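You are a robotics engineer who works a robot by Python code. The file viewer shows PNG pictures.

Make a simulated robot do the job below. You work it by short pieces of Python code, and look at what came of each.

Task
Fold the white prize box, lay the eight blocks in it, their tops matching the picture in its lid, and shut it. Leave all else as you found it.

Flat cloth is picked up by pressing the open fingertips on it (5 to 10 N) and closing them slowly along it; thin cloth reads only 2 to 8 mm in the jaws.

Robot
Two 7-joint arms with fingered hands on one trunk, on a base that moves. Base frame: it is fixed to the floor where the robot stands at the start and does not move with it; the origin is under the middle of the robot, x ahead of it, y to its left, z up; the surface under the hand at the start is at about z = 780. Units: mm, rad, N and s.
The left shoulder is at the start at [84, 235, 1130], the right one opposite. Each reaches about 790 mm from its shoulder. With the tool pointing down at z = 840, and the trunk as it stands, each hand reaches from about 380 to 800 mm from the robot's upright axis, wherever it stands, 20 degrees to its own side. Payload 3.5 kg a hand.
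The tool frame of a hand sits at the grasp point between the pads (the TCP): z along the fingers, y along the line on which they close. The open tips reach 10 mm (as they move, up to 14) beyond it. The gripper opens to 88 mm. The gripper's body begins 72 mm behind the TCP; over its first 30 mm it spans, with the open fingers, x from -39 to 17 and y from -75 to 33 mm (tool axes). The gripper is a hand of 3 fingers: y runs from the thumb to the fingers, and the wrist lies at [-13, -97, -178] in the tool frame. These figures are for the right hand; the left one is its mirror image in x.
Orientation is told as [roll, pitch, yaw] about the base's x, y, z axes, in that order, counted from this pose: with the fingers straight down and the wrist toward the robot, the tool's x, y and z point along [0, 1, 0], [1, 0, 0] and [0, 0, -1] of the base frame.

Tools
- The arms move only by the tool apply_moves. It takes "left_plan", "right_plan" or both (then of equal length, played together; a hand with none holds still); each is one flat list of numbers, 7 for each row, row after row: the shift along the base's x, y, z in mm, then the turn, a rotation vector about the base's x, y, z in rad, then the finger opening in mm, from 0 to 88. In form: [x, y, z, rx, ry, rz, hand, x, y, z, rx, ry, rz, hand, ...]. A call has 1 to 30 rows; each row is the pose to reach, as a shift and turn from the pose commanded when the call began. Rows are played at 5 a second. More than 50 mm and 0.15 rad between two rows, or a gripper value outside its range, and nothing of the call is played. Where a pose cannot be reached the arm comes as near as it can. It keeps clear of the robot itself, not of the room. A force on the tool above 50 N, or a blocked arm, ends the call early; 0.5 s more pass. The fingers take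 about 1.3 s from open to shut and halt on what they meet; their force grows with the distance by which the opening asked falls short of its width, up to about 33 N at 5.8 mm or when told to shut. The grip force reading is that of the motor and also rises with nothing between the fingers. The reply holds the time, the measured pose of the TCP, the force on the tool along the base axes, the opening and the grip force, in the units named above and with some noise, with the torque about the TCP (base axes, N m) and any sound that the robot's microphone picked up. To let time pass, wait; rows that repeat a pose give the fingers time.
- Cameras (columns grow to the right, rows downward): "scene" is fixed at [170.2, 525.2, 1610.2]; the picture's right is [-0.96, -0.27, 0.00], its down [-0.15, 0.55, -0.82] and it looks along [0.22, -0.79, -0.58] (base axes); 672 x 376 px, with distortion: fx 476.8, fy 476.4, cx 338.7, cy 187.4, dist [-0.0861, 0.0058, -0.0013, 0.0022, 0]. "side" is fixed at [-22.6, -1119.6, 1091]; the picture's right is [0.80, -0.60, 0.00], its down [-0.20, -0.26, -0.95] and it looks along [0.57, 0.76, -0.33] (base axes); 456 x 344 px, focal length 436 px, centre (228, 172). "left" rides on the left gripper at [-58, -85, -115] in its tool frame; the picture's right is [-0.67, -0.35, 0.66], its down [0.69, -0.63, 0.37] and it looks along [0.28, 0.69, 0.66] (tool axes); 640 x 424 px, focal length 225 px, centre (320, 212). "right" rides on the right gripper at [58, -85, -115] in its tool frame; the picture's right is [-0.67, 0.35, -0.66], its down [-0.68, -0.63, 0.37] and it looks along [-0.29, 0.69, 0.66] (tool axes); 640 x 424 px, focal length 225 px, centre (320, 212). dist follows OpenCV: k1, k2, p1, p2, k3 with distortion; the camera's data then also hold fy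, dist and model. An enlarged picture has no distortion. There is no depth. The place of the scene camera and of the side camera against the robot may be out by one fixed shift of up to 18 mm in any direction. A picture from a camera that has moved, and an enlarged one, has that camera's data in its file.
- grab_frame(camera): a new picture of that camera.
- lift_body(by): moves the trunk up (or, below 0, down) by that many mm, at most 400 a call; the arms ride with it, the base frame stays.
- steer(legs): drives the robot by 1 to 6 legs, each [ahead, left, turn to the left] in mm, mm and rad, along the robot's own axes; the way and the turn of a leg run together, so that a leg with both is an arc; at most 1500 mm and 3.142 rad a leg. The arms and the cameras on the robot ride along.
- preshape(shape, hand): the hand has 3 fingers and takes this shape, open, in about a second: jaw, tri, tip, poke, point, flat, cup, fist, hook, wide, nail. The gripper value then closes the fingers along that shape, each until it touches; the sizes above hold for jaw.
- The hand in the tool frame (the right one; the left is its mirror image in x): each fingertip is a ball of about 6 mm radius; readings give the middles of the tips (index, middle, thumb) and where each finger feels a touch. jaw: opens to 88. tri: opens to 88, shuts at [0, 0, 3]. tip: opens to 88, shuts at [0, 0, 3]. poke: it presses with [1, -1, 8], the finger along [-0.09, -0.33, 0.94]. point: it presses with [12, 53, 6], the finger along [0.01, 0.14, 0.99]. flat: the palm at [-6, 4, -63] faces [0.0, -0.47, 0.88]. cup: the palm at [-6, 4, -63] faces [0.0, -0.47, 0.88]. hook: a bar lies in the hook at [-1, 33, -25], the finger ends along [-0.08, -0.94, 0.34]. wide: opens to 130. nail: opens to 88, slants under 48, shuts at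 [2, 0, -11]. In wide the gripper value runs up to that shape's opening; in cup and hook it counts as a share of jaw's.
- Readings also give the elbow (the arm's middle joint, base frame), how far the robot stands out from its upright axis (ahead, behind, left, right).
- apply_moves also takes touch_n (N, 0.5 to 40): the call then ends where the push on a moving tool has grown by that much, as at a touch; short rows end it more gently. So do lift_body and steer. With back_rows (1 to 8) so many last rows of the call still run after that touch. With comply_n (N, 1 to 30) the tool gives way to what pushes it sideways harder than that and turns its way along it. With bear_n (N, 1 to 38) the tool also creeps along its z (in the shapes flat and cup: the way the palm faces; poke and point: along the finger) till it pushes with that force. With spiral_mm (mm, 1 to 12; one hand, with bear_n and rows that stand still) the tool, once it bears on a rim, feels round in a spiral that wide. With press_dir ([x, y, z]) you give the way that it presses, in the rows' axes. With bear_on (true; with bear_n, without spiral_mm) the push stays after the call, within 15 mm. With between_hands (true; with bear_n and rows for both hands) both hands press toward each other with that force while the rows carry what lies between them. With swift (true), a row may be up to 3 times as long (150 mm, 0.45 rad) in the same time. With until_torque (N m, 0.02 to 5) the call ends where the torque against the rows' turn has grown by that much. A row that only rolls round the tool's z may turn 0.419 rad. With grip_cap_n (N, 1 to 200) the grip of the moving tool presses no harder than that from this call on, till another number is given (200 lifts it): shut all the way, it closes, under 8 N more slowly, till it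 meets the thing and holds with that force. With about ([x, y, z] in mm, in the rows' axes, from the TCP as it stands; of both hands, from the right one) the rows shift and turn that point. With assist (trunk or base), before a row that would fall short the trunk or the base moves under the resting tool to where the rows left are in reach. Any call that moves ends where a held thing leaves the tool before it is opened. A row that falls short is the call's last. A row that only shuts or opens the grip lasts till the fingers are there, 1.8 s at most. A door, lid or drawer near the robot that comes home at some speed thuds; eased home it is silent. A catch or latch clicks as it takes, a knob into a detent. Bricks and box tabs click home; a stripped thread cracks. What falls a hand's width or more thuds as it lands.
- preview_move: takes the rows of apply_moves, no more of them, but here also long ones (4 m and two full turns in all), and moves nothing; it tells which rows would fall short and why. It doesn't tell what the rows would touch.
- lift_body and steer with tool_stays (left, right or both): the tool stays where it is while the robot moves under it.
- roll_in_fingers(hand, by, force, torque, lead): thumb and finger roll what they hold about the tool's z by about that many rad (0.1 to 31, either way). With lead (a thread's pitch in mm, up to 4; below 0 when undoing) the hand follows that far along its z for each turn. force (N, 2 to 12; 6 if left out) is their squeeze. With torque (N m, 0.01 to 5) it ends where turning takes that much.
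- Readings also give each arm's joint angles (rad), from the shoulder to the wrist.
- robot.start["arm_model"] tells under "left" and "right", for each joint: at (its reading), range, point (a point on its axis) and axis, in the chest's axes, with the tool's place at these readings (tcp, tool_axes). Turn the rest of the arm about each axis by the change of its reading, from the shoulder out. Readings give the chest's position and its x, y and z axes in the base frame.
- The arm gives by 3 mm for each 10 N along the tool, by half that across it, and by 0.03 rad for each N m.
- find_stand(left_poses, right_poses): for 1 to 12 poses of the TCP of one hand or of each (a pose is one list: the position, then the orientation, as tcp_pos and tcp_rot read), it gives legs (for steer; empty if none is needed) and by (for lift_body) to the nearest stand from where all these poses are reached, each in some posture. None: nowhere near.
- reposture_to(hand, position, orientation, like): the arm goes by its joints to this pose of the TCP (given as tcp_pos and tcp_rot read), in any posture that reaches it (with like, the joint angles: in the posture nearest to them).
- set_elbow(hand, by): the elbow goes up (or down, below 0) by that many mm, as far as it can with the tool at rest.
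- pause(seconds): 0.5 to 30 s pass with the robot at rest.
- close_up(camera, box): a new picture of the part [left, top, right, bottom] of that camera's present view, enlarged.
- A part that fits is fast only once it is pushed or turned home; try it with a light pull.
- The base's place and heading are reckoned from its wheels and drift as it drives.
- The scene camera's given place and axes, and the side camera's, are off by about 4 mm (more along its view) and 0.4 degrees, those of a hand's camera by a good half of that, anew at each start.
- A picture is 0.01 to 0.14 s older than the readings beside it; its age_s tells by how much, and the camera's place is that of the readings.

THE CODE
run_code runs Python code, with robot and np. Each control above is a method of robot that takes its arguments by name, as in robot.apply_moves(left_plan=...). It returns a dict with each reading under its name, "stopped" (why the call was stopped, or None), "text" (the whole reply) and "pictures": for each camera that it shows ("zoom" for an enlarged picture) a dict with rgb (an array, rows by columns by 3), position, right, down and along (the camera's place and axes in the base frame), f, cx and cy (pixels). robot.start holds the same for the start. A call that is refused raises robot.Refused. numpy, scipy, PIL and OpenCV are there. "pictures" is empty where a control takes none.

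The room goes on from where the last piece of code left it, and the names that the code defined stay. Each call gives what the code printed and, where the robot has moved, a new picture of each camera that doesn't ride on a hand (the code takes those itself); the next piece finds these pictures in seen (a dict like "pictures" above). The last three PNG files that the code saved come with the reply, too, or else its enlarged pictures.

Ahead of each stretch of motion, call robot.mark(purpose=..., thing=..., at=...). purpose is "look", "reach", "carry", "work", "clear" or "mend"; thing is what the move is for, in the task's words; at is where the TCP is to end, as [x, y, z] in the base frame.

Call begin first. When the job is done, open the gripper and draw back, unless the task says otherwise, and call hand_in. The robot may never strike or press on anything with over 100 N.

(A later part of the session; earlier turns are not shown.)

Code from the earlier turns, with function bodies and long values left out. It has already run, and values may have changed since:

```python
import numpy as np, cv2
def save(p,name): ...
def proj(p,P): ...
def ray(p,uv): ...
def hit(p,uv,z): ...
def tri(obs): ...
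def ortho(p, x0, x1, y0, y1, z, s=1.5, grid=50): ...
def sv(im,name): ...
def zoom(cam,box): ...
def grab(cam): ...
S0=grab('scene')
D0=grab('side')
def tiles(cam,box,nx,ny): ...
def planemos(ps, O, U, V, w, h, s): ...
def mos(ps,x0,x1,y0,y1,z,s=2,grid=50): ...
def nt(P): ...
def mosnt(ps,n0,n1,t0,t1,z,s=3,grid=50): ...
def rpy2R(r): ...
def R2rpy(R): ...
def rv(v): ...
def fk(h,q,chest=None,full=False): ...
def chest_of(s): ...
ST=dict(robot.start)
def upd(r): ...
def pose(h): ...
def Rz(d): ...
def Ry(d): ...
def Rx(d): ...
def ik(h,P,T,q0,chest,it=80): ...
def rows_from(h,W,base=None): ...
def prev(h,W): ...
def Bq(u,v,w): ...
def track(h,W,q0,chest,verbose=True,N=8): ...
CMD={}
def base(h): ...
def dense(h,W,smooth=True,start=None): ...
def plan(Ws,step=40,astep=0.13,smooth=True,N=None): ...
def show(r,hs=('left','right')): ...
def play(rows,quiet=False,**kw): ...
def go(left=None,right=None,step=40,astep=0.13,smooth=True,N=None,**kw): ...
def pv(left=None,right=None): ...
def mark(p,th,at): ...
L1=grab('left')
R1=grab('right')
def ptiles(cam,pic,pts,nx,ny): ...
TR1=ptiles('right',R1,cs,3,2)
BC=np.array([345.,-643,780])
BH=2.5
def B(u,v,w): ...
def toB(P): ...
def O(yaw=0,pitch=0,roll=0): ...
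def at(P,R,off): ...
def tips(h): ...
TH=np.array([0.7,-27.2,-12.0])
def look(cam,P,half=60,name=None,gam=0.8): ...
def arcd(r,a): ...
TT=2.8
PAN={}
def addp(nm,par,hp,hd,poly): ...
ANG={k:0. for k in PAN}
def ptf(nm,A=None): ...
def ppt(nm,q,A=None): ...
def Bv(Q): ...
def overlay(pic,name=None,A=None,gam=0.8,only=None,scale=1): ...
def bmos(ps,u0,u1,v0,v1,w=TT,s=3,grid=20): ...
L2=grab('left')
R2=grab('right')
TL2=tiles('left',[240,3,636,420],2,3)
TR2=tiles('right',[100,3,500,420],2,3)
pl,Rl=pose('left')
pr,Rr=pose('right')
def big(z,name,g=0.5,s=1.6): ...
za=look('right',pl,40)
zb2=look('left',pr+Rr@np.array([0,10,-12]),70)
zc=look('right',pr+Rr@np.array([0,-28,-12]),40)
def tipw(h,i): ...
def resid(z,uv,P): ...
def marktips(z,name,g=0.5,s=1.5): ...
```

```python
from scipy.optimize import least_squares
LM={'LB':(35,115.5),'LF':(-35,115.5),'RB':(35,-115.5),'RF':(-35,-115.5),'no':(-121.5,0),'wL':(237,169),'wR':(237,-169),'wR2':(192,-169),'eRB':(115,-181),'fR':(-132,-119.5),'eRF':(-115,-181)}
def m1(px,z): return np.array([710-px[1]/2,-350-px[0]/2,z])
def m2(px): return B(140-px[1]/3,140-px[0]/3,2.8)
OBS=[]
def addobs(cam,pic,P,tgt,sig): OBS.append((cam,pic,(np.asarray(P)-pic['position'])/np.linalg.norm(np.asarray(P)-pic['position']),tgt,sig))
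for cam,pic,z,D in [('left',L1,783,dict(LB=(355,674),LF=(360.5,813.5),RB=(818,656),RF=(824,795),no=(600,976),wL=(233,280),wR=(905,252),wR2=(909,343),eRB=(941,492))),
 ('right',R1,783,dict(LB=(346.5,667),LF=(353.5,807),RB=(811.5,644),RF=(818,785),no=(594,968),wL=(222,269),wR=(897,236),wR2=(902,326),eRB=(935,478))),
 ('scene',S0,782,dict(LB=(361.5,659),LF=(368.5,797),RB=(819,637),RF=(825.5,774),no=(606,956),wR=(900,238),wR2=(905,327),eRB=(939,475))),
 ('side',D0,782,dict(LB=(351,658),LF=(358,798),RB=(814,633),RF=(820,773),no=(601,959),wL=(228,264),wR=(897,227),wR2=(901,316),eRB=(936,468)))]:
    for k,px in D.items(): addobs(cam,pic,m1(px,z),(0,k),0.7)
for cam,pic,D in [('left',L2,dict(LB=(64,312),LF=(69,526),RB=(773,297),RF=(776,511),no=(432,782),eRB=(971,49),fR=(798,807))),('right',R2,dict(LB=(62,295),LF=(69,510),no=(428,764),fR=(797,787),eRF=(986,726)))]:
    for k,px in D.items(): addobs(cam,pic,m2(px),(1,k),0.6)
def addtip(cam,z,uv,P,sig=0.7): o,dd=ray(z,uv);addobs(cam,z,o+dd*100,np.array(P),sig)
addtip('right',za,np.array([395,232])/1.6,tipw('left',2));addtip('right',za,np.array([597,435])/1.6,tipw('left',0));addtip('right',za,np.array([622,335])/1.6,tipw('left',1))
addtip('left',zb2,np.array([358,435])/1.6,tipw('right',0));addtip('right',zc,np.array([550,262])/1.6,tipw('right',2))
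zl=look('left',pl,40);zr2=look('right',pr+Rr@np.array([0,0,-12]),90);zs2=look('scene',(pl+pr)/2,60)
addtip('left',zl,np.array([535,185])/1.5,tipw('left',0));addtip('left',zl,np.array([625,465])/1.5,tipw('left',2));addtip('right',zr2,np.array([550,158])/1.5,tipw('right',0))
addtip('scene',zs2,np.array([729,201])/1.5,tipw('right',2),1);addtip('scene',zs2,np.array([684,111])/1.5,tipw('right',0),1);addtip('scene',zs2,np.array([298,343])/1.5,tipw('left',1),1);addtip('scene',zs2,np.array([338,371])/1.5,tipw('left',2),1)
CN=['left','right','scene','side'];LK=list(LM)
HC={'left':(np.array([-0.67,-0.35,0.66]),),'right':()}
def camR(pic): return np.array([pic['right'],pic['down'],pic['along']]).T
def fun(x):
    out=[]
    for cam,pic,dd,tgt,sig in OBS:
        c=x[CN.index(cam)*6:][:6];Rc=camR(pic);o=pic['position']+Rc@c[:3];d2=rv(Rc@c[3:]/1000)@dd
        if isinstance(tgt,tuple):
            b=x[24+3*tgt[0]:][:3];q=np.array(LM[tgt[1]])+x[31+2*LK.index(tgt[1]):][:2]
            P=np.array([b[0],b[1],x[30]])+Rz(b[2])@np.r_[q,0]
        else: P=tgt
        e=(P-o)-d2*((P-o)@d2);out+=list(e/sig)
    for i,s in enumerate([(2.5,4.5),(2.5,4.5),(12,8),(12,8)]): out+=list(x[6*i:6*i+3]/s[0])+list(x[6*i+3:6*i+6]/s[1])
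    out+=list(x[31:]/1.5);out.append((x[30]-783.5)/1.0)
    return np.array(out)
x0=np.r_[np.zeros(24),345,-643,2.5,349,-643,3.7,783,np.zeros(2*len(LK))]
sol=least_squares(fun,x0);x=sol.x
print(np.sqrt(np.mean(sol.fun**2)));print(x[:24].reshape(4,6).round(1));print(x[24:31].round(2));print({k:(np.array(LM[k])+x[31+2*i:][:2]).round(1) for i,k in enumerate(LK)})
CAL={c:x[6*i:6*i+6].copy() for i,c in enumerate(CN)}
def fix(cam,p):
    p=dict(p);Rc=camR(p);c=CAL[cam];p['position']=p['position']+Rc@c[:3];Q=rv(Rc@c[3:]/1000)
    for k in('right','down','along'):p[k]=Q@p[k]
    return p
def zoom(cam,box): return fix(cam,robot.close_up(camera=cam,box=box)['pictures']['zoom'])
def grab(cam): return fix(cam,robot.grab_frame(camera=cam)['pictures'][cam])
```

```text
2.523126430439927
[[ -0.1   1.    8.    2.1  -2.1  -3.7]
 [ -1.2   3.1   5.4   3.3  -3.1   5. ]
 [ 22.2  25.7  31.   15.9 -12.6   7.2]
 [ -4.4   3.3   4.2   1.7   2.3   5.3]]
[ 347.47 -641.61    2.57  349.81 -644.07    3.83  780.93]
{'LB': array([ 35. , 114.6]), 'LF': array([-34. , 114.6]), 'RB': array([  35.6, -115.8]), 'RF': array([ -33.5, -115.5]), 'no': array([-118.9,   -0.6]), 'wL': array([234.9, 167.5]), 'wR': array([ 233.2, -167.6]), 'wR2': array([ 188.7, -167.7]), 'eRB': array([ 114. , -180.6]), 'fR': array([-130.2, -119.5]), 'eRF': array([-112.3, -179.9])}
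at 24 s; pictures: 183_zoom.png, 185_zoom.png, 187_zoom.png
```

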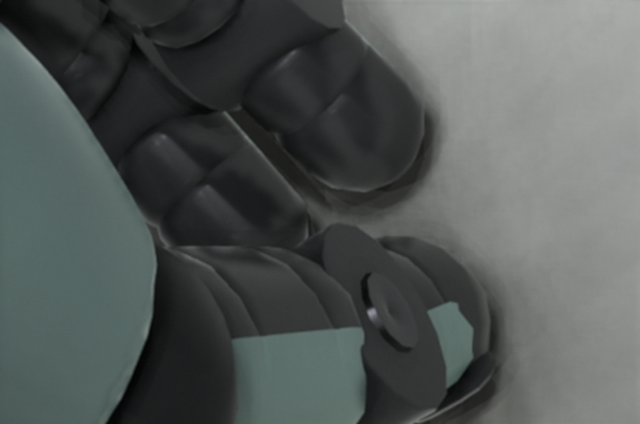

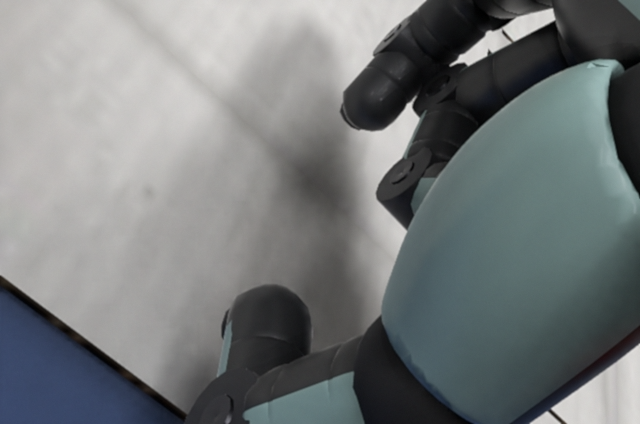

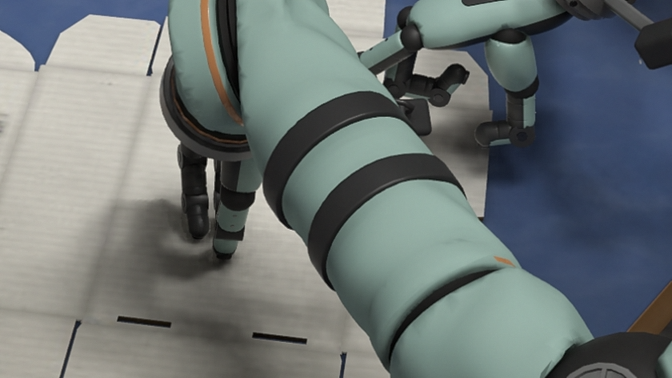

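```python
f=sol.fun
for i,(cam,pic,dd,tgt,sig) in enumerate(OBS): print(cam,tgt if isinstance(tgt,tuple) else 'tip',(f[3*i:3*i+3]*sig).round(1))
print([p['position'] for p in TL2],L2['position']);print([p['position'] for p in TR1],R1['position'])
```

```text
left (0, 'LB') [-0.5  0.3 -0.1]
left (0, 'LF') [-0.4  0.2  0. ]
left (0, 'RB') [ 0.8 -0.4  0.4]
left (0, 'RF') [ 0.8 -0.2  0.2]
left (0, 'no') [ 0.2 -0.2 -0. ]
left (0, 'wL') [0.6 0.5 0.8]
left (0, 'wR') [-0.4 -0.3 -0.2]
left (0, 'wR2') [ 0.2 -0.3  0.3]
left (0, 'eRB') [ 0.3 -0.5  0.4]
right (0, 'LB') [ 0.2 -0.2  0. ]
right (0, 'LF') [0.7 0.1 0.4]
right (0, 'RB') [0.6 0.7 0.4]
right (0, 'RF') [1.3 1.1 0.6]
right (0, 'no') [1.4 0.9 0.6]
right (0, 'wL') [-0.2 -0.3 -0.6]
right (0, 'wR') [-0.3 -0.1 -0.4]
right (0, 'wR2') [-0.3  0.2 -0.4]
right (0, 'eRB') [0.3 0.4 0.2]
scene (0, 'LB') [ 1.1  0.6 -0.5]
scene (0, 'LF') [-0.5  0.2 -0.3]
scene (0, 'RB') [-1.2 -0.7  0.7]
scene (0, 'RF') [-3.1 -1.1  1. ]
scene (0, 'no') [-3.7 -0.9  1. ]
scene (0, 'wR') [1.5 0.3 0.3]
scene (0, 'wR2') [0.9 0.  0.4]
scene (0, 'eRB') [-0.2 -0.4  0.6]
side (0, 'LB') [-0.3  0.  -0.4]
side (0, 'LF') [ 0.  -0.2 -0.4]
side (0, 'RB') [-0.2  0.2  0. ]
side (0, 'RF') [ 0. -0. -0.]
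side (0, 'no') [0.3 0.2 0.5]
side (0, 'wL') [0.1 0.1 0.5]
side (0, 'wR') [ 0.  -0.1 -0. ]
side (0, 'wR2') [-0.1 -0.2 -0.3]
side (0, 'eRB') [0.1 0.  0.1]
left (1, 'LB') [ 0.  -0.1 -0. ]
left (1, 'LF') [0.2 0.  0.1]
left (1, 'RB') [-0.1  0.1 -0.2]
left (1, 'RF') [ 0.4  0.2 -0.1]
left (1, 'no') [ 0.6  0.4 -0.5]
left (1, 'eRB') [-0.2  0.3 -0.9]
left (1, 'fR') [ 0.   0.3 -0.7]
right (1, 'LB') [-0.4 -0.3 -1. ]
right (1, 'LF') [-0.3 -0.  -0.4]
right (1, 'no') [ 0.4 -0.3  0.2]
right (1, 'fR') [-0.3 -0.4  0.2]
right (1, 'eRF') [-0.4 -0.2 -0. ]
right tip [-0.4  0.6 -0.5]
right tip [-0.3  0.5 -0.3]
right tip [-0.2  0.2 -0.2]
left tip [-1.7 -0.2  0.2]
right tip [-1.5 -1.7 -0.2]
left tip [ 0.4 -0.3  0.4]
left tip [0.7 0.3 0.3]
right tip [ 0.3 -1.   0.9]
scene tip [-9.1 -3.3  4.3]
scene tip [ 24.3  12.5 -17.4]
scene tip [-2.4 -2.6  3. ]
scene tip [-2.3 -2.7  3.2]
[array([ 264.7, -544.7,  908.5]), array([ 264.7, -544.7,  908.5]), array([ 264.7, -544.7,  908.5]), array([ 264.7, -544.7,  908.5]), array([ 264.7, -544.7,  908.5]), array([ 264.7, -544.7,  908.5])] [ 264.7 -544.7  908.5]
[array([ 165.1, -729.7, 1075.5]), array([ 165.1, -729.7, 1075.5]), array([ 165.1, -729.7, 1075.5]), array([ 165.1, -729.7, 1075.5]), array([ 165.1, -729.7, 1075.5]), array([ 165.1, -729.7, 1075.5])] [ 165.1 -729.7 1075.5]
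at 24 s; pictures: none, as the robot has not moved
```

```python
o=OBS[-3];OBS[-3]=(o[0],o[1],o[2],tipw('right',1),o[4])
sol=least_squares(fun,x0);x=sol.x
print(np.sqrt(np.mean(sol.fun**2)));print(x[:24].reshape(4,6).round(1));print(x[24:31].round(2));print({k:(np.array(LM[k])+x[31+2*i:][:2]).round(1) for i,k in enumerate(LK)})
CAL.update({c:x[6*i:6*i+6].copy() for i,c in enumerate(CN)})
f=sol.fun;print([ (f[3*i:3*i+3]*OBS[i][4]).round(1) for i in range(len(OBS)-12,len(OBS))])
```

```text
0.5079674601035429
[[ -1.    0.2   4.4  -0.1   1.7  -2.7]
 [ -1.    2.7   1.4  -2.3  -0.8   3. ]
 [  0.6   0.5 -16.4  -0.5   2.5   5.3]
 [ -8.3   2.1  -1.4   1.3   5.    4.5]]
[ 344.09 -643.46    2.57  348.14 -643.75    3.94  782.73]
{'LB': array([ 35.9, 115.4]), 'LF': array([-33.7, 115.5]), 'RB': array([  35.5, -115.6]), 'RF': array([ -34.1, -115.4]), 'no': array([-119.9,   -0.3]), 'wL': array([235.1, 167.3]), 'wR': array([ 234.8, -167.6]), 'wR2': array([ 189.8, -167.7]), 'eRB': array([ 114.3, -180.6]), 'fR': array([-131.4, -120.1]), 'eRF': array([-113.8, -181.4])}
[array([-0.4, -0.1, -0.7]), array([-0.3,  0.1, -0.6]), array([-0.3, -0.2, -0.5]), array([ 0. ,  0.6, -1.1]), array([-0.4, -0.5, -0.1]), array([ 0.3, -0.3,  0.4]), array([ 0.5, -0.1,  0.4]), array([0.4, 0. , 0.5]), array([-0.9, -0.2,  0.2]), array([ 0.6,  0.5, -0.7]), array([ 0.3, -0.7,  1. ]), array([ 0.8, -0.8,  1.3])]
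at 24 s; pictures: none, as the robot has not moved
```

```python
BC=np.array([349.,-643.7,780]);BH=3.94
d=Rz(BH)@np.array([1.,0,0])
Rf=O(35,-12)
WL=[(B(8,38,24),O(-72),6),(B(30,-8,24),O(-90),6),(B(32,-10,17),O(-90),6)]
WR=[(at(B(-142,-40,28),O(15,-9),TH),O(15,-9),40),(at(B(-144,-26,11),Rf,TH),Rf,40)]
print(pv(WL,WR))
mark('mend','front wall of the box',WR[-1][0])
go(WL,WR)
mark('work','hold the base of the box down',B(32,-10,12))
r=upd(robot.apply_moves(left_plan=[0,0,0,0,0,0,6]*4,bear_n=18,bear_on=True));CMD.pop('left',None);show(r)
print(tips('left'),tips('right'))
zz=look('right',B(-138,-26,5),60);overlay(zz,'a.png');overlay(grab('left'),'b.png',scale=1.5);
```

```text
['every row is in reach', 'every row is in reach']
t 26.0 stopped: None
  left [380.5, -651.5, 794.1] [-0.002, -0.001, -1.501] F [0.8, 0.1, -0.2] w 7.9 gf 0.1
  right [231.9, -661.0, 785.9] [0.001, -0.215, 0.676] F [0.6, -0.6, 0.5] w 40.9 gf 0.0
  | left joints allow a turn about the tool's z of: [0.524, -2.269]
  | right joints allow a turn about the tool's z of: [1.745, -3.142]
t 27.3 stopped: None
  left [380.8, -651.4, 791.1] [-0.001, -0.001, -1.503] F [1.2, 0.3, 17.4] w 6.9 gf 0.0
  right [231.0, -660.4, 784.2] [0.002, -0.215, 0.672] F [0.1, 0.3, 0.6] w 40.9 gf 0.0
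  | left_mean force: [0.88, 1.43, 14.46]
  | left_touch: [[-6.7, 4.9, 7.9], [5.4, 3.0, 8.1], [-1.6, -5.8, 8.1]]
  | right_mean force: [-0.1, -0.12, -0.03]
  | left joints allow a turn about the tool's z of: [0.524, -2.269]
[[ 26.3 -13.9   8.9]
 [ 41.  -15.2   9.2]
 [ 31.2  -4.1  10.1]] [[ -99.5    4.4   20.1]
 [-124.   -20.7   42.8]
 [-142.7  -25.5   10. ]]
at 27 s; pictures: scene, side, a.png, b.png
```

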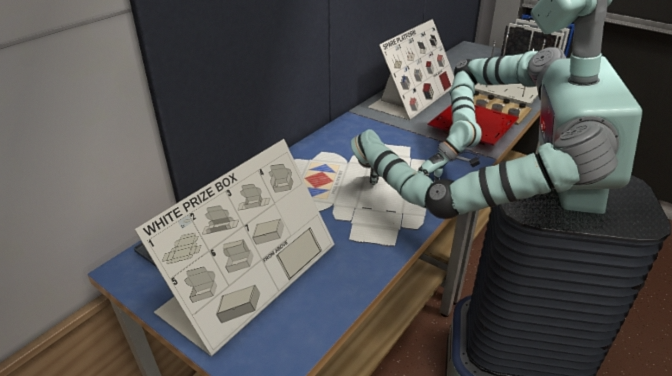

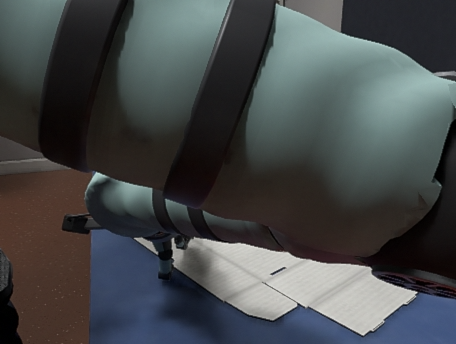

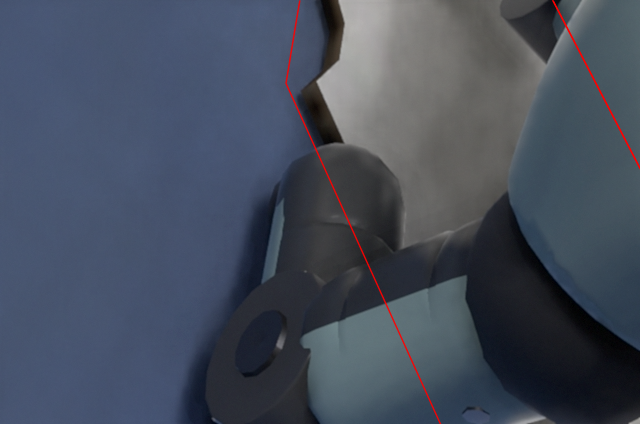

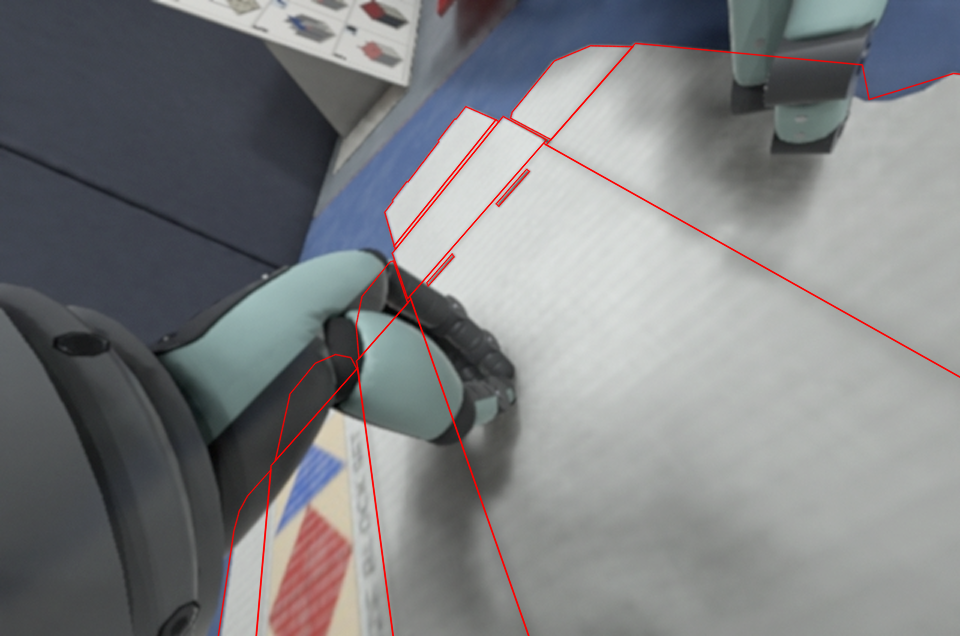

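```python
z=look('side',B(-132,-70,3),45);overlay(z,'a.png',scale=2,gam=0.6,only=['base'])
z=look('left',B(-132,-20,3),90);overlay(z,'b.png',scale=1.5)
overlay(grab('right'),'c.png',scale=1.5);
```

```text
at 27 s; pictures: a.png, b.png, c.png
```

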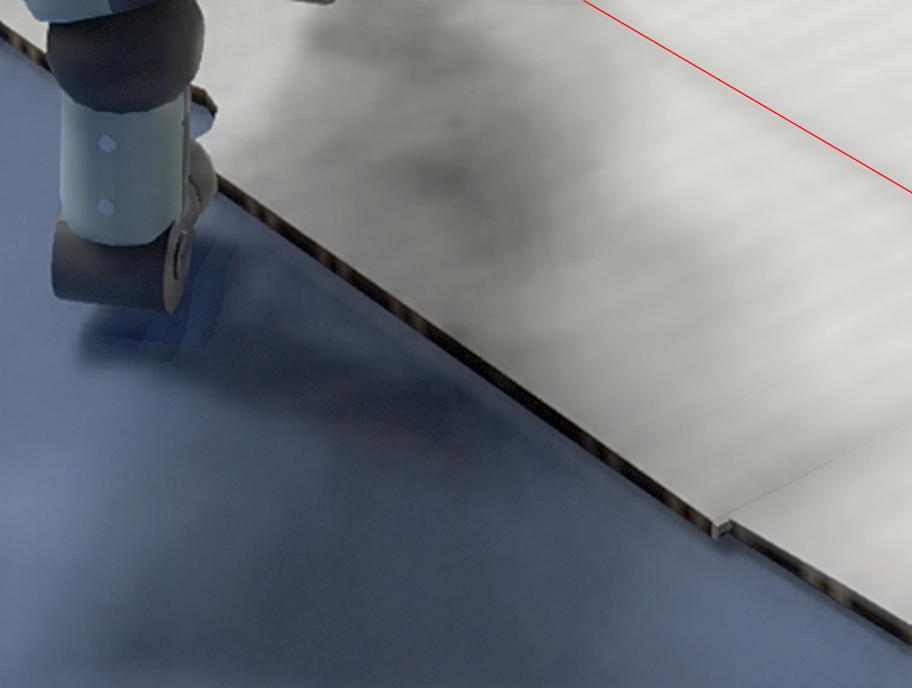

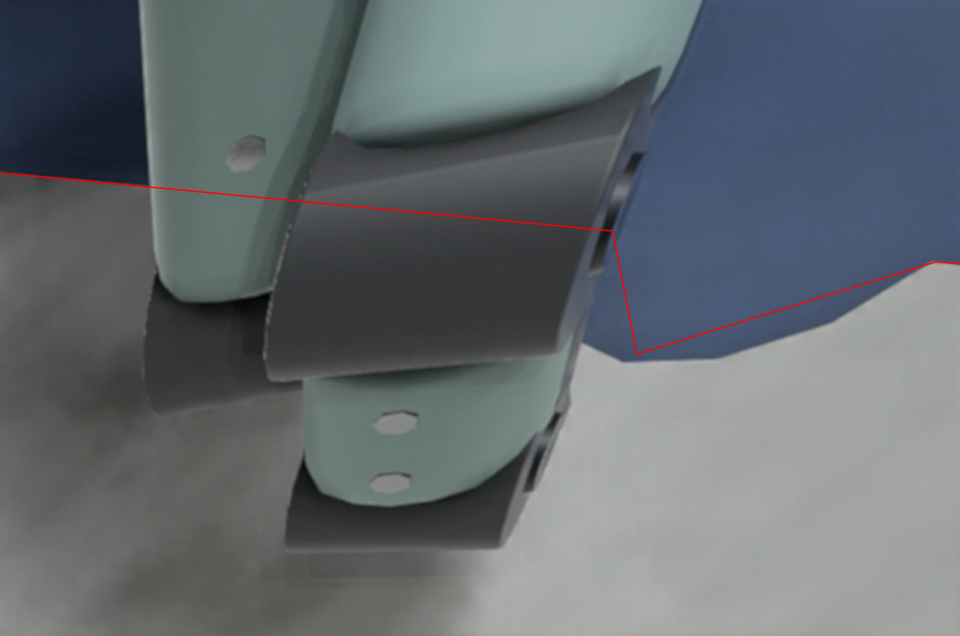

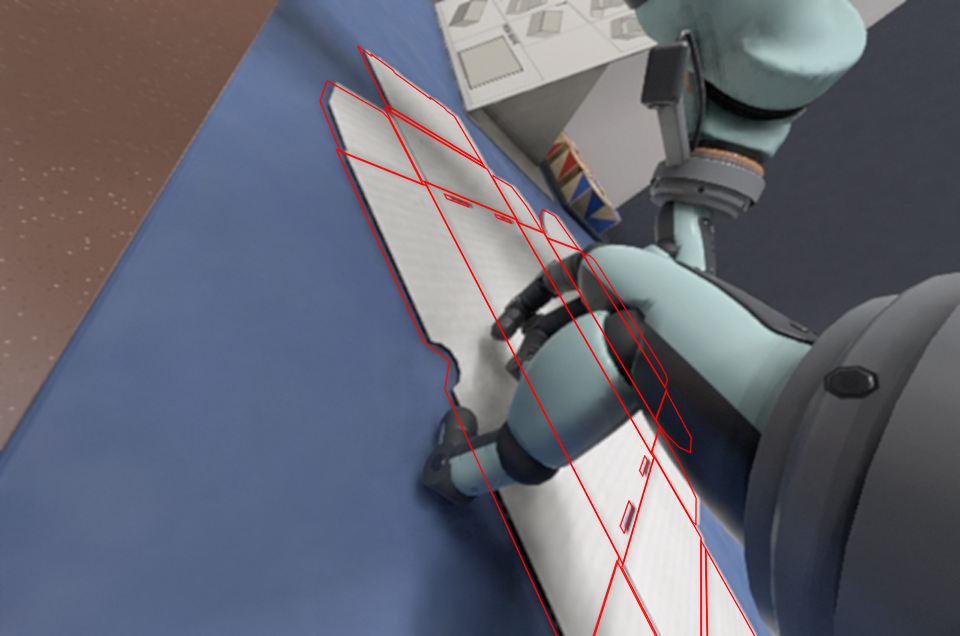

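```python
def uw(obs):
    A=[];b=[]
    for p,uv in obs:
        o,dd=ray(p,uv);o=Rz(BH).T@(o-BC);dd=Rz(BH).T@dd;nn=np.array([dd[2],-dd[0]]);nn/=np.linalg.norm(nn);A.append(nn);b.append(nn@o[[0,2]])
    A=np.array(A);b=np.array(b);s=np.linalg.lstsq(A,b,rcond=None)[0];return s.round(1),(A@s-b).round(1)
zs_=look('side',B(-132,-70,3),45);zl_=look('left',B(-132,-20,3),90)
print(uw([(zs_,(715/2,517/2)),(zs_,(220/2,174/2)),(zl_,(935/1.5,262/1.5)),(zl_,(5/1.5,171/1.5)),(zz,(316,81)),(zz,(343,143))]))
mark('work','front wall of the box',at(B(-135,-26,7),Rf,TH))
r=go(right=[(at(B(-142.5,-26,4),Rf,TH),Rf,40)],step=2,touch_n=2.0);print(tips('right'))
```

```text
(array([-131.2,    4.6]), array([-0.9, -1. ,  0.3, -0. ,  1. ,  0.9]))
t 28.6 stopped: stopped in row 4 (right hand): the force on the tool changed by as much as was asked; the commanded pose now lies on the row's line, as far along as the tool got
  right [232.0, -661.0, 781.0] [0.002, -0.213, 0.674] F [0.4, -1.0, 2.3] w 41.9 gf 0.1
  | left_touch: [[-9.0, 11.5, 9.9], [6.7, 8.7, 9.9], [-3.0, -10.7, 10.1]]
  | right_touch: [-, -, [-3.2, -30.3, -5.4]]
  | right joints allow a turn about the tool's z of: [1.745, -3.142]
  | stopped in row 4 (right hand): the force on the tool changed by as much as was asked; the commanded pose now lies on the row's line, as far along as the tool got
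[[ -98.5    3.8   16.9]
 [-122.9  -21.3   39.6]
 [-141.7  -26.2    6.9]]
at 29 s; pictures: scene, side, 202_zoom.png, 204_zoom.png
```

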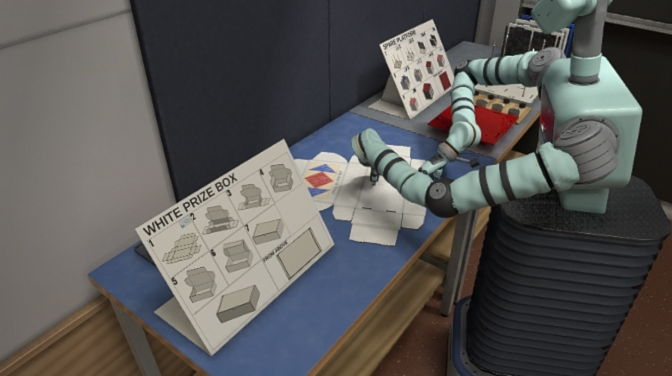

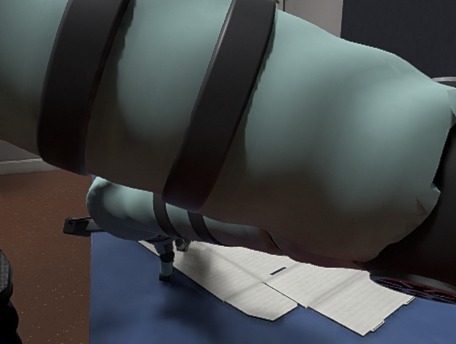

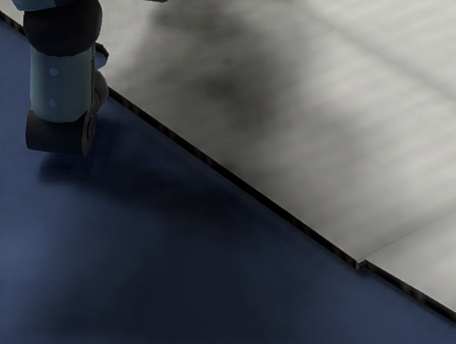

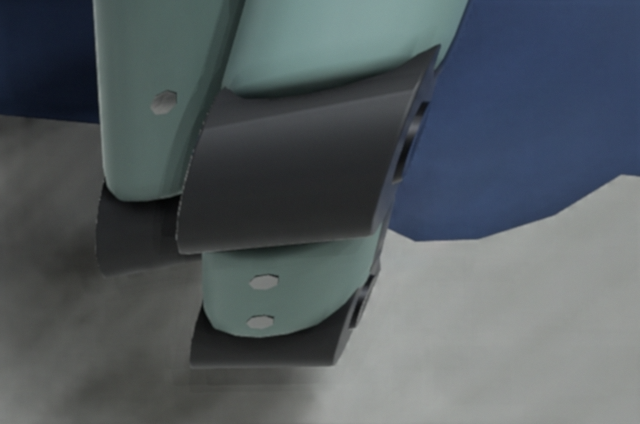

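```python
p0,R0_=pose('right')
r=play({'right':[(p0+d*k+[0,0,-0.2],Rf,40) for k in (2.5,4.5,6,7,8,9,10)]},touch_n=6.5);print(tips('right'))
p0,R0_=pose('right')
r=play({'right':[(p0+d*(0.8+e)+[0,0,k],Rf,40) for k,e in ((1,0),(2.5,.3),(4,.6),(5.5,1),(5.5,1),(5.5,1))]});print(tips('right'))
z=look('side',B(-132,-50,3),45,'a.png',0.6);zz=look('right',B(-134,-26,8),60,'b.png')
```

```text
t 30.7 stopped: stopped in row 7 (right hand): the force on the tool changed by as much as was asked; the commanded pose now lies on the row's line, as far along as the tool got
  right [238.5, -660.8, 781.3] [0.006, -0.208, 0.679] F [-2.1, -0.2, 2.4] w 41.3 gf 0.0
  | left_touch: [-, -, [-3.8, -15.2, 9.6]]
  | right_touch: [-, -, [-1.4, -26.2, -6.3]]
  | right joints allow a turn about the tool's z of: [1.745, -3.316]
  | stopped in row 7 (right hand): the force on the tool changed by as much as was asked; the commanded pose now lies on the row's line, as far along as the tool got
[[ -92.     3.7   17.1]
 [-116.1  -21.6   40. ]
 [-135.   -26.8    5.9]]
t 32.4 stopped: None
  right [239.9, -659.7, 785.6] [-0.008, -0.213, 0.683] F [-1.8, -3.5, -1.3] w 42.1 gf 0.0
  | left_mean force: [-1.17, 3.27, 17.6]
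  | left_touch: [-, -, [-2.5, -14.1, 9.7]]
  | right_mean force: [-3.1, -2.25, -1.62]
  | right_touch: [-, -, [1.1, -22.4, -7.2]]
  | right joints allow a turn about the tool's z of: [1.745, -3.142]
[[ -90.7    4.8   21.5]
 [-115.1  -20.3   44.3]
 [-133.   -24.2   11.2]]
at 32 s; pictures: scene, side, a.png, b.png
```

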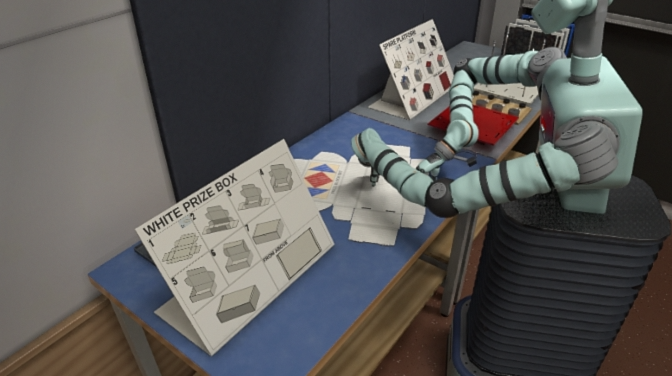

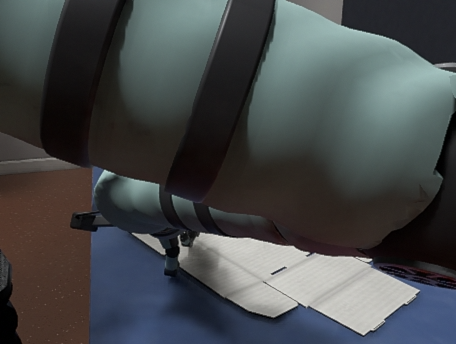

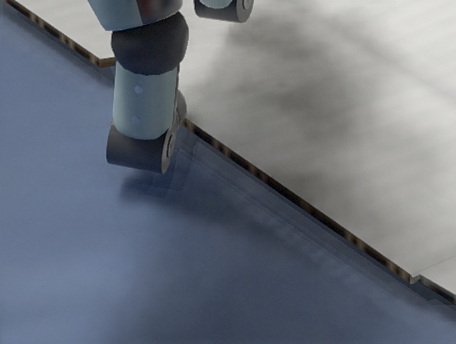

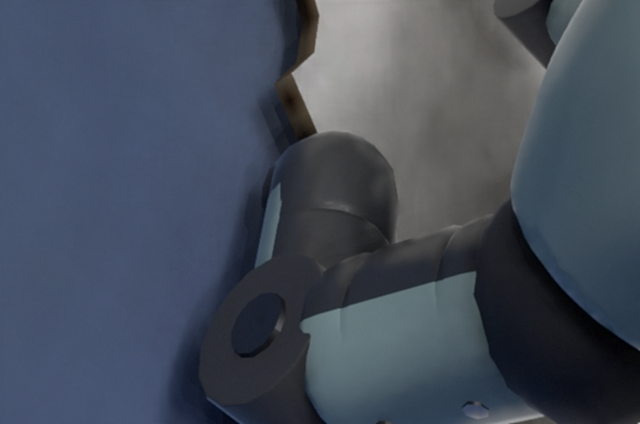

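```python
p0,R0_=base('right');a0=6
W=[(p0+arcd(66,a)-arcd(66,a0)+d*e,Rf,40) for a,e in [(8,.7),(11,1.2),(15,1.5),(19,1.8),(24,2),(28,2.2)]]
mark('work','front wall of the box',W[-1][0])
r=play({'right':W+[W[-1]]*2});print(tips('right'))
z=look('side',B(-122,-50,25),45,'a.png',0.6);zz=look('right',tipw('right',2),60,'b.png')
```

```text
t 34.3 stopped: None
  right [248.0, -658.4, 809.0] [-0.005, -0.212, 0.681] F [-6.3, -1.8, -3.1] w 42.1 gf 0.0
  | left_mean force: [0.35, 3.55, 19.65]
  | left_touch: [[-7.5, 8.9, 9.9], -, [-2.4, -13.1, 10.2]]
  | right_mean force: [-5.48, -2.33, -3.44]
  | right_touch: [-, -, [2.0, -23.9, -4.8]]
  | right joints allow a turn about the tool's z of: [1.571, -3.142]
[[ -82.5    5.5   44.9]
 [-106.9  -19.6   67.7]
 [-128.5  -20.7   34. ]]
at 34 s; pictures: scene, side, a.png, b.png
```

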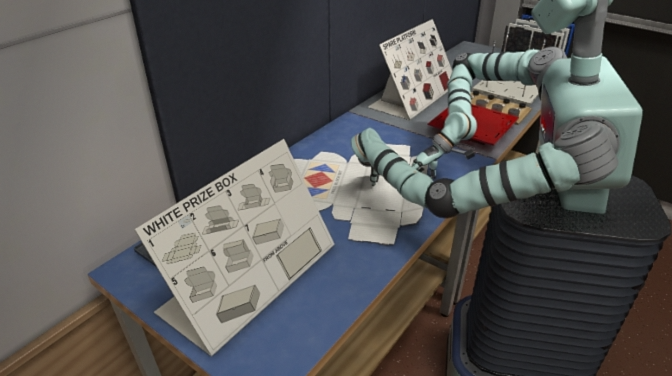

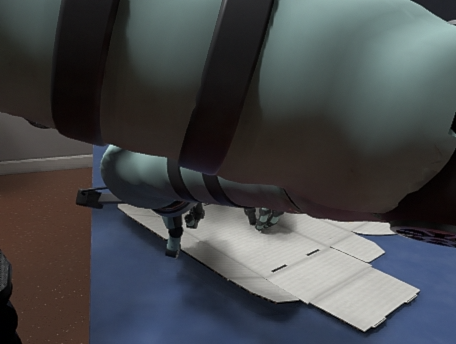

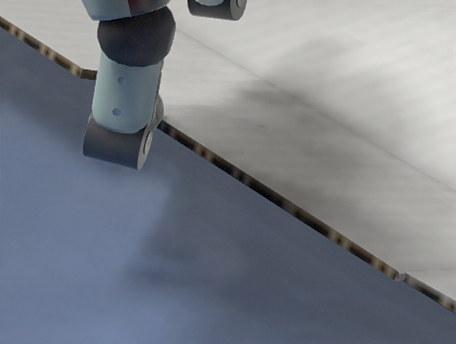

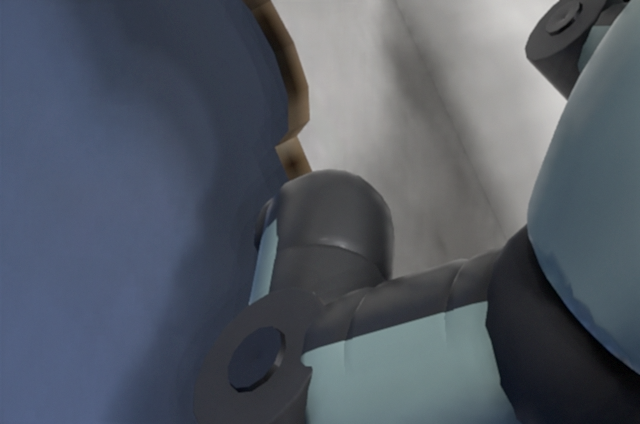

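```python
pc,Rc=base('right');c0=Rz(BH).T@(pc+Rc@TH-BC);print(c0)
def fwp(a,r,v,yaw,pitch=-12):
    a=np.radians(a);R=O(yaw,pitch)
    return (at(B(-65.5-r*np.cos(a)-4.0,v,1.5+r*np.sin(a)+6),R,TH),R,40)
print([np.round(Rz(BH).T@(fwp(a,r,-26,35)[0]+Rf@TH-BC),1) for a,r in[(25,63),(25,64)]])
W=[fwp(*k) for k in[(31,63.3,-27,34),(38,63.3,-28,32),(45,63.3,-30,29),(52,63,-32,26),(59,62.5,-35,22),(66,62,-38,18),(73,61,-41,14),(80,59.5,-44,10),(87,57,-47,6)]]
mark('work','front wall of the box',W[-1][0])
r=play({'right':W+[W[-1]]*2});print(tips('right'))
z=look('side',B(-70,-50,45),70,'a.png',0.6);zz=look('right',tipw('right',2),90,'b.png')
```

```text
[-124.28918928  -25.58491857   36.96881779]
[array([-126.6,  -26. ,   34.1]), array([-127.5,  -26. ,   34.5])]
t 37.0 stopped: None
  right [308.1, -691.4, 837.6] [0.003, -0.21, 0.178] F [-3.8, 0.4, 1.6] w 42.2 gf 0.0
  | left_mean force: [0.39, -0.95, 17.19]
  | left_touch: [[-7.8, 9.5, 9.5], [6.2, 6.9, 9.1], [-3.1, -10.5, 9.6]]
  | right_mean force: [-3.55, 0.68, 0.94]
  | right_touch: [-, -, [2.1, -22.8, -8.8]]
  | right joints allow a turn about the tool's z of: [0.698, -1.396]
[[-20.8 -42.6  73.4]
 [-54.1 -53.   96.3]
 [-73.3 -44.8  63. ]]
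at 37 s; pictures: scene, side, a.png, b.png
```

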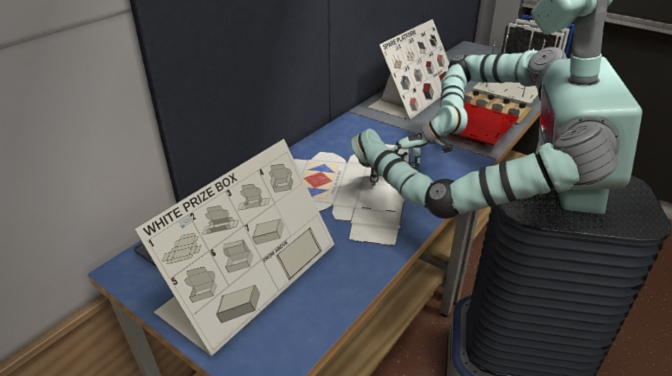

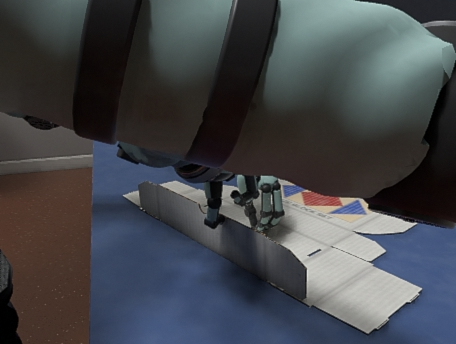

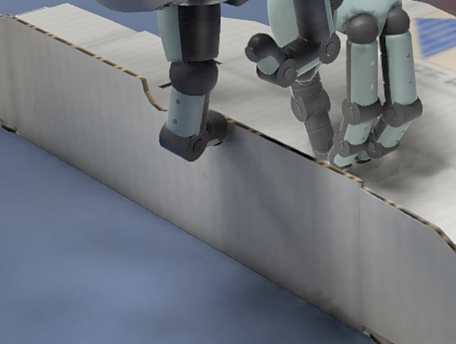

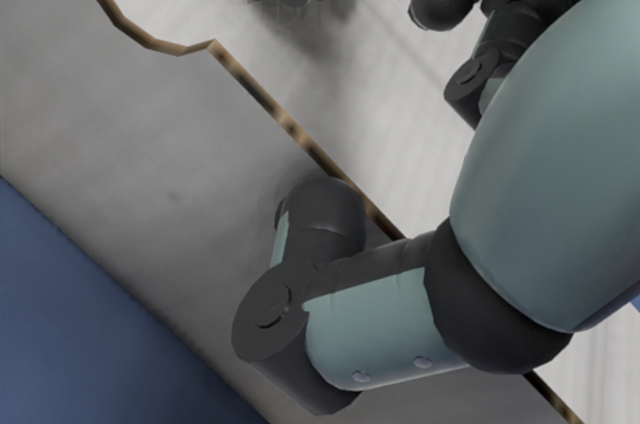

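```python
def fwb(a,r,v,yaw,pitch=-12):
    a=np.radians(a);R=O(yaw,pitch)
    return (at(B(-65.3-r*np.cos(a)-7.4*np.sin(a),v,2+r*np.sin(a)-7.4*np.cos(a)),R,TH),R,40)
W=[fwb(*k) for k in[(96,59,-54,3),(103,57,-62,0),(110,56,-68,-3),(115,56,-70,-4)]]
mark('work','front wall of the box',W[-1][0])
r=play({'right':W+[W[-1]]*2});print(tips('right'))
def fitang(nm,obs,rng):
    best=[]
    for a in rng:
        A=dict(ANG);A[nm]=a
        best.append(sum(np.linalg.norm(proj(p,Bv(ppt(pn,q,A)))-np.array(uv))**2/p['f']**2 for p,pn,q,uv in obs))
    return rng[int(np.argmin(best))]
ANG['front']=115;overlay(look('side',B(-60,-90,35),70),'a.png',scale=2,only=['front','feR','base'])
W=[fwb(*k) for k in[(104,57,-70,-4),(92,58,-70,-4),(82,60,-70,-4)]]
r=play({'right':W+[W[-1]]*2});print(tips('right'))
ANG['front']=90;overlay(look('side',B(-60,-90,35),70),'b.png',scale=2,only=['front','feR','base']);
```

```text
t 38.7 stopped: None
  right [335.5, -714.9, 829.0] [-0.002, -0.209, 0.006] F [-4.3, 1.6, 1.1] w 42.1 gf 0.0
  | left_mean force: [-0.14, -1.92, 18.17]
  | left_touch: [[-7.7, 11.8, 9.9], -, [-2.5, -13.1, 10.2]]
  | right_mean force: [-4.25, 1.12, 1.07]
  | right_touch: [-, -, [0.8, -23.2, -5.1]]
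  | right joints allow a turn about the tool's z of: [0.698, -1.571]
[[  5.  -71.9  64.8]
 [-29.6 -76.3  87.7]
 [-46.7 -64.   55. ]]
t 40.2 stopped: None
  right [303.1, -719.5, 834.6] [-0.002, -0.211, 0.006] F [-1.1, -0.5, -0.2] w 42.1 gf 0.1
  | left_mean force: [0.08, -2.63, 18.84]
  | left_touch: [[-8.1, 10.0, 10.4], -, [-3.2, -14.2, 11.0]]
  | right_mean force: [-1.13, -0.03, -1.07]
  | right_touch: [-, -, [4.0, -21.9, -12.1]]
  | right joints allow a turn about the tool's z of: [0.524, -1.396]
[[-27.7 -74.2  70.5]
 [-62.4 -78.7  93.3]
 [-79.3 -66.4  60.5]]
at 40 s; pictures: scene, side, a.png, b.png
```

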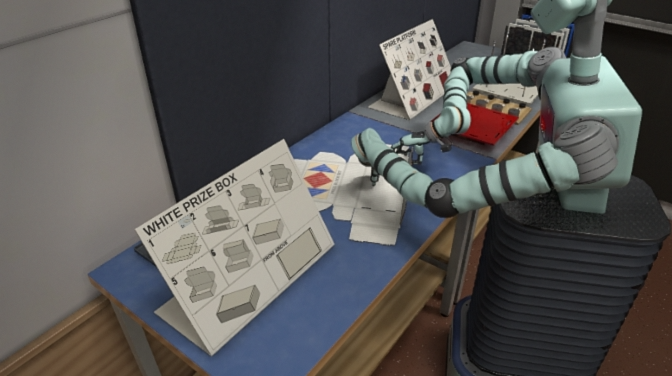

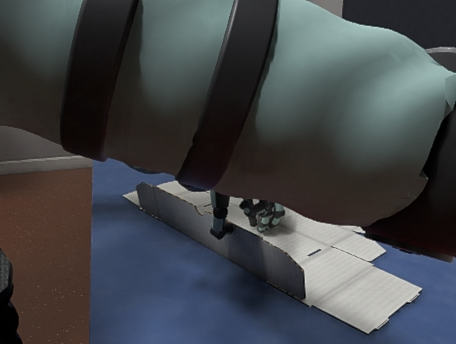

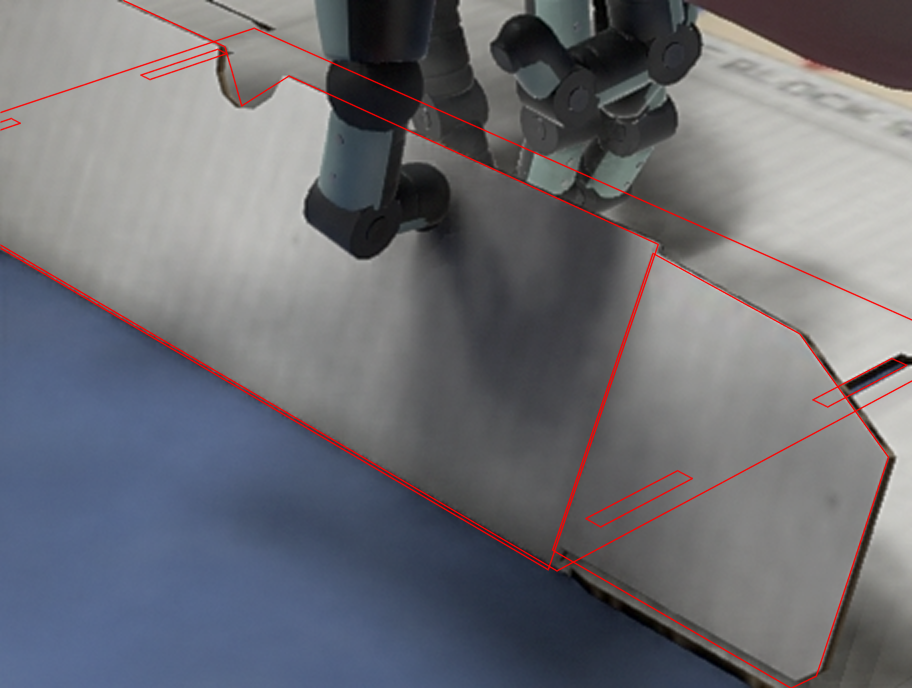

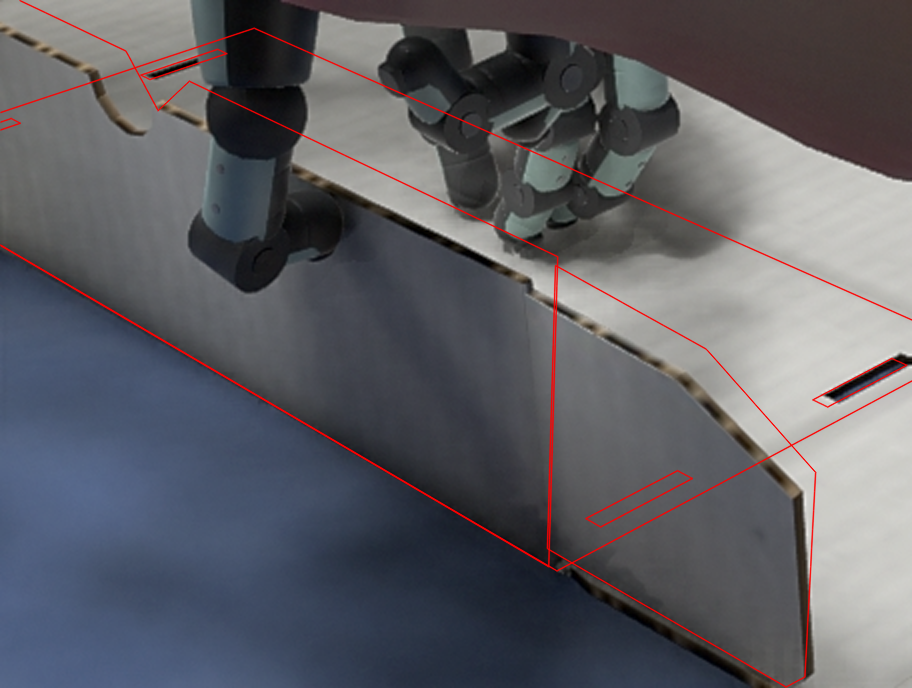

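```python
W=[fwb(*k) for k in[(95,58,-71,-4),(108,57,-72,-4),(120,56,-73,-4),(130,56,-74,-4),(137,56,-74,-4),(141,56,-74,-4)]]
mark('work','front wall of the box',W[-1][0])
r=play({'right':W+[W[-1]]*2});print(tips('right'))
ANG['front']=140;overlay(look('side',B(-60,-90,35),70),'a.png',scale=2,only=['front','feR','base'])
W=[fwb(*k) for k in[(130,57,-74,-4),(116,58,-74,-4),(102,59,-74,-4),(90,60,-74,-4),(80,62,-74,-4)]]
r=play({'right':W+[W[-1]]*2});print(tips('right'))
ANG['front']=90;overlay(look('side',B(-60,-90,35),70),'b.png',scale=2,only=['front','feR','base']);
```

```text
t 42.3 stopped: None
  right [356.0, -716.8, 816.9] [-0.002, -0.205, 0.006] F [-8.4, 0.6, 4.1] w 42.2 gf 0.0
  | left_mean force: [2.93, -0.25, 17.63]
  | left_touch: [[-7.5, 10.8, 10.2], -, [-2.2, -11.9, 10.8]]
  | right_mean force: [-8.92, 0.35, 4.92]
  | right_touch: [-, -, [0.8, -23.8, -4.7]]
  | right joints allow a turn about the tool's z of: [1.047, -1.396]
[[ 25.4 -75.2  52.6]
 [ -9.2 -79.6  75.6]
 [-27.8 -67.6  43.1]]
t 44.1 stopped: None
  right [300.6, -722.6, 834.4] [-0.003, -0.208, 0.005] F [-0.2, 0.7, -0.5] w 42.0 gf 0.1
  | left_mean force: [2.03, -0.88, 17.42]
  | left_touch: [[-8.3, 9.2, 10.4], -, [-2.9, -13.6, 10.4]]
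  | right_mean force: [-0.23, 0.25, 0.34]
  | right_touch: [-, -, [0.4, -20.9, -12.0]]
  | right joints allow a turn about the tool's z of: [0.524, -1.396]
[[-30.3 -77.1  70.2]
 [-65.  -81.6  93.1]
 [-82.8 -72.7  60.7]]
at 44 s; pictures: scene, side, a.png, b.png
```

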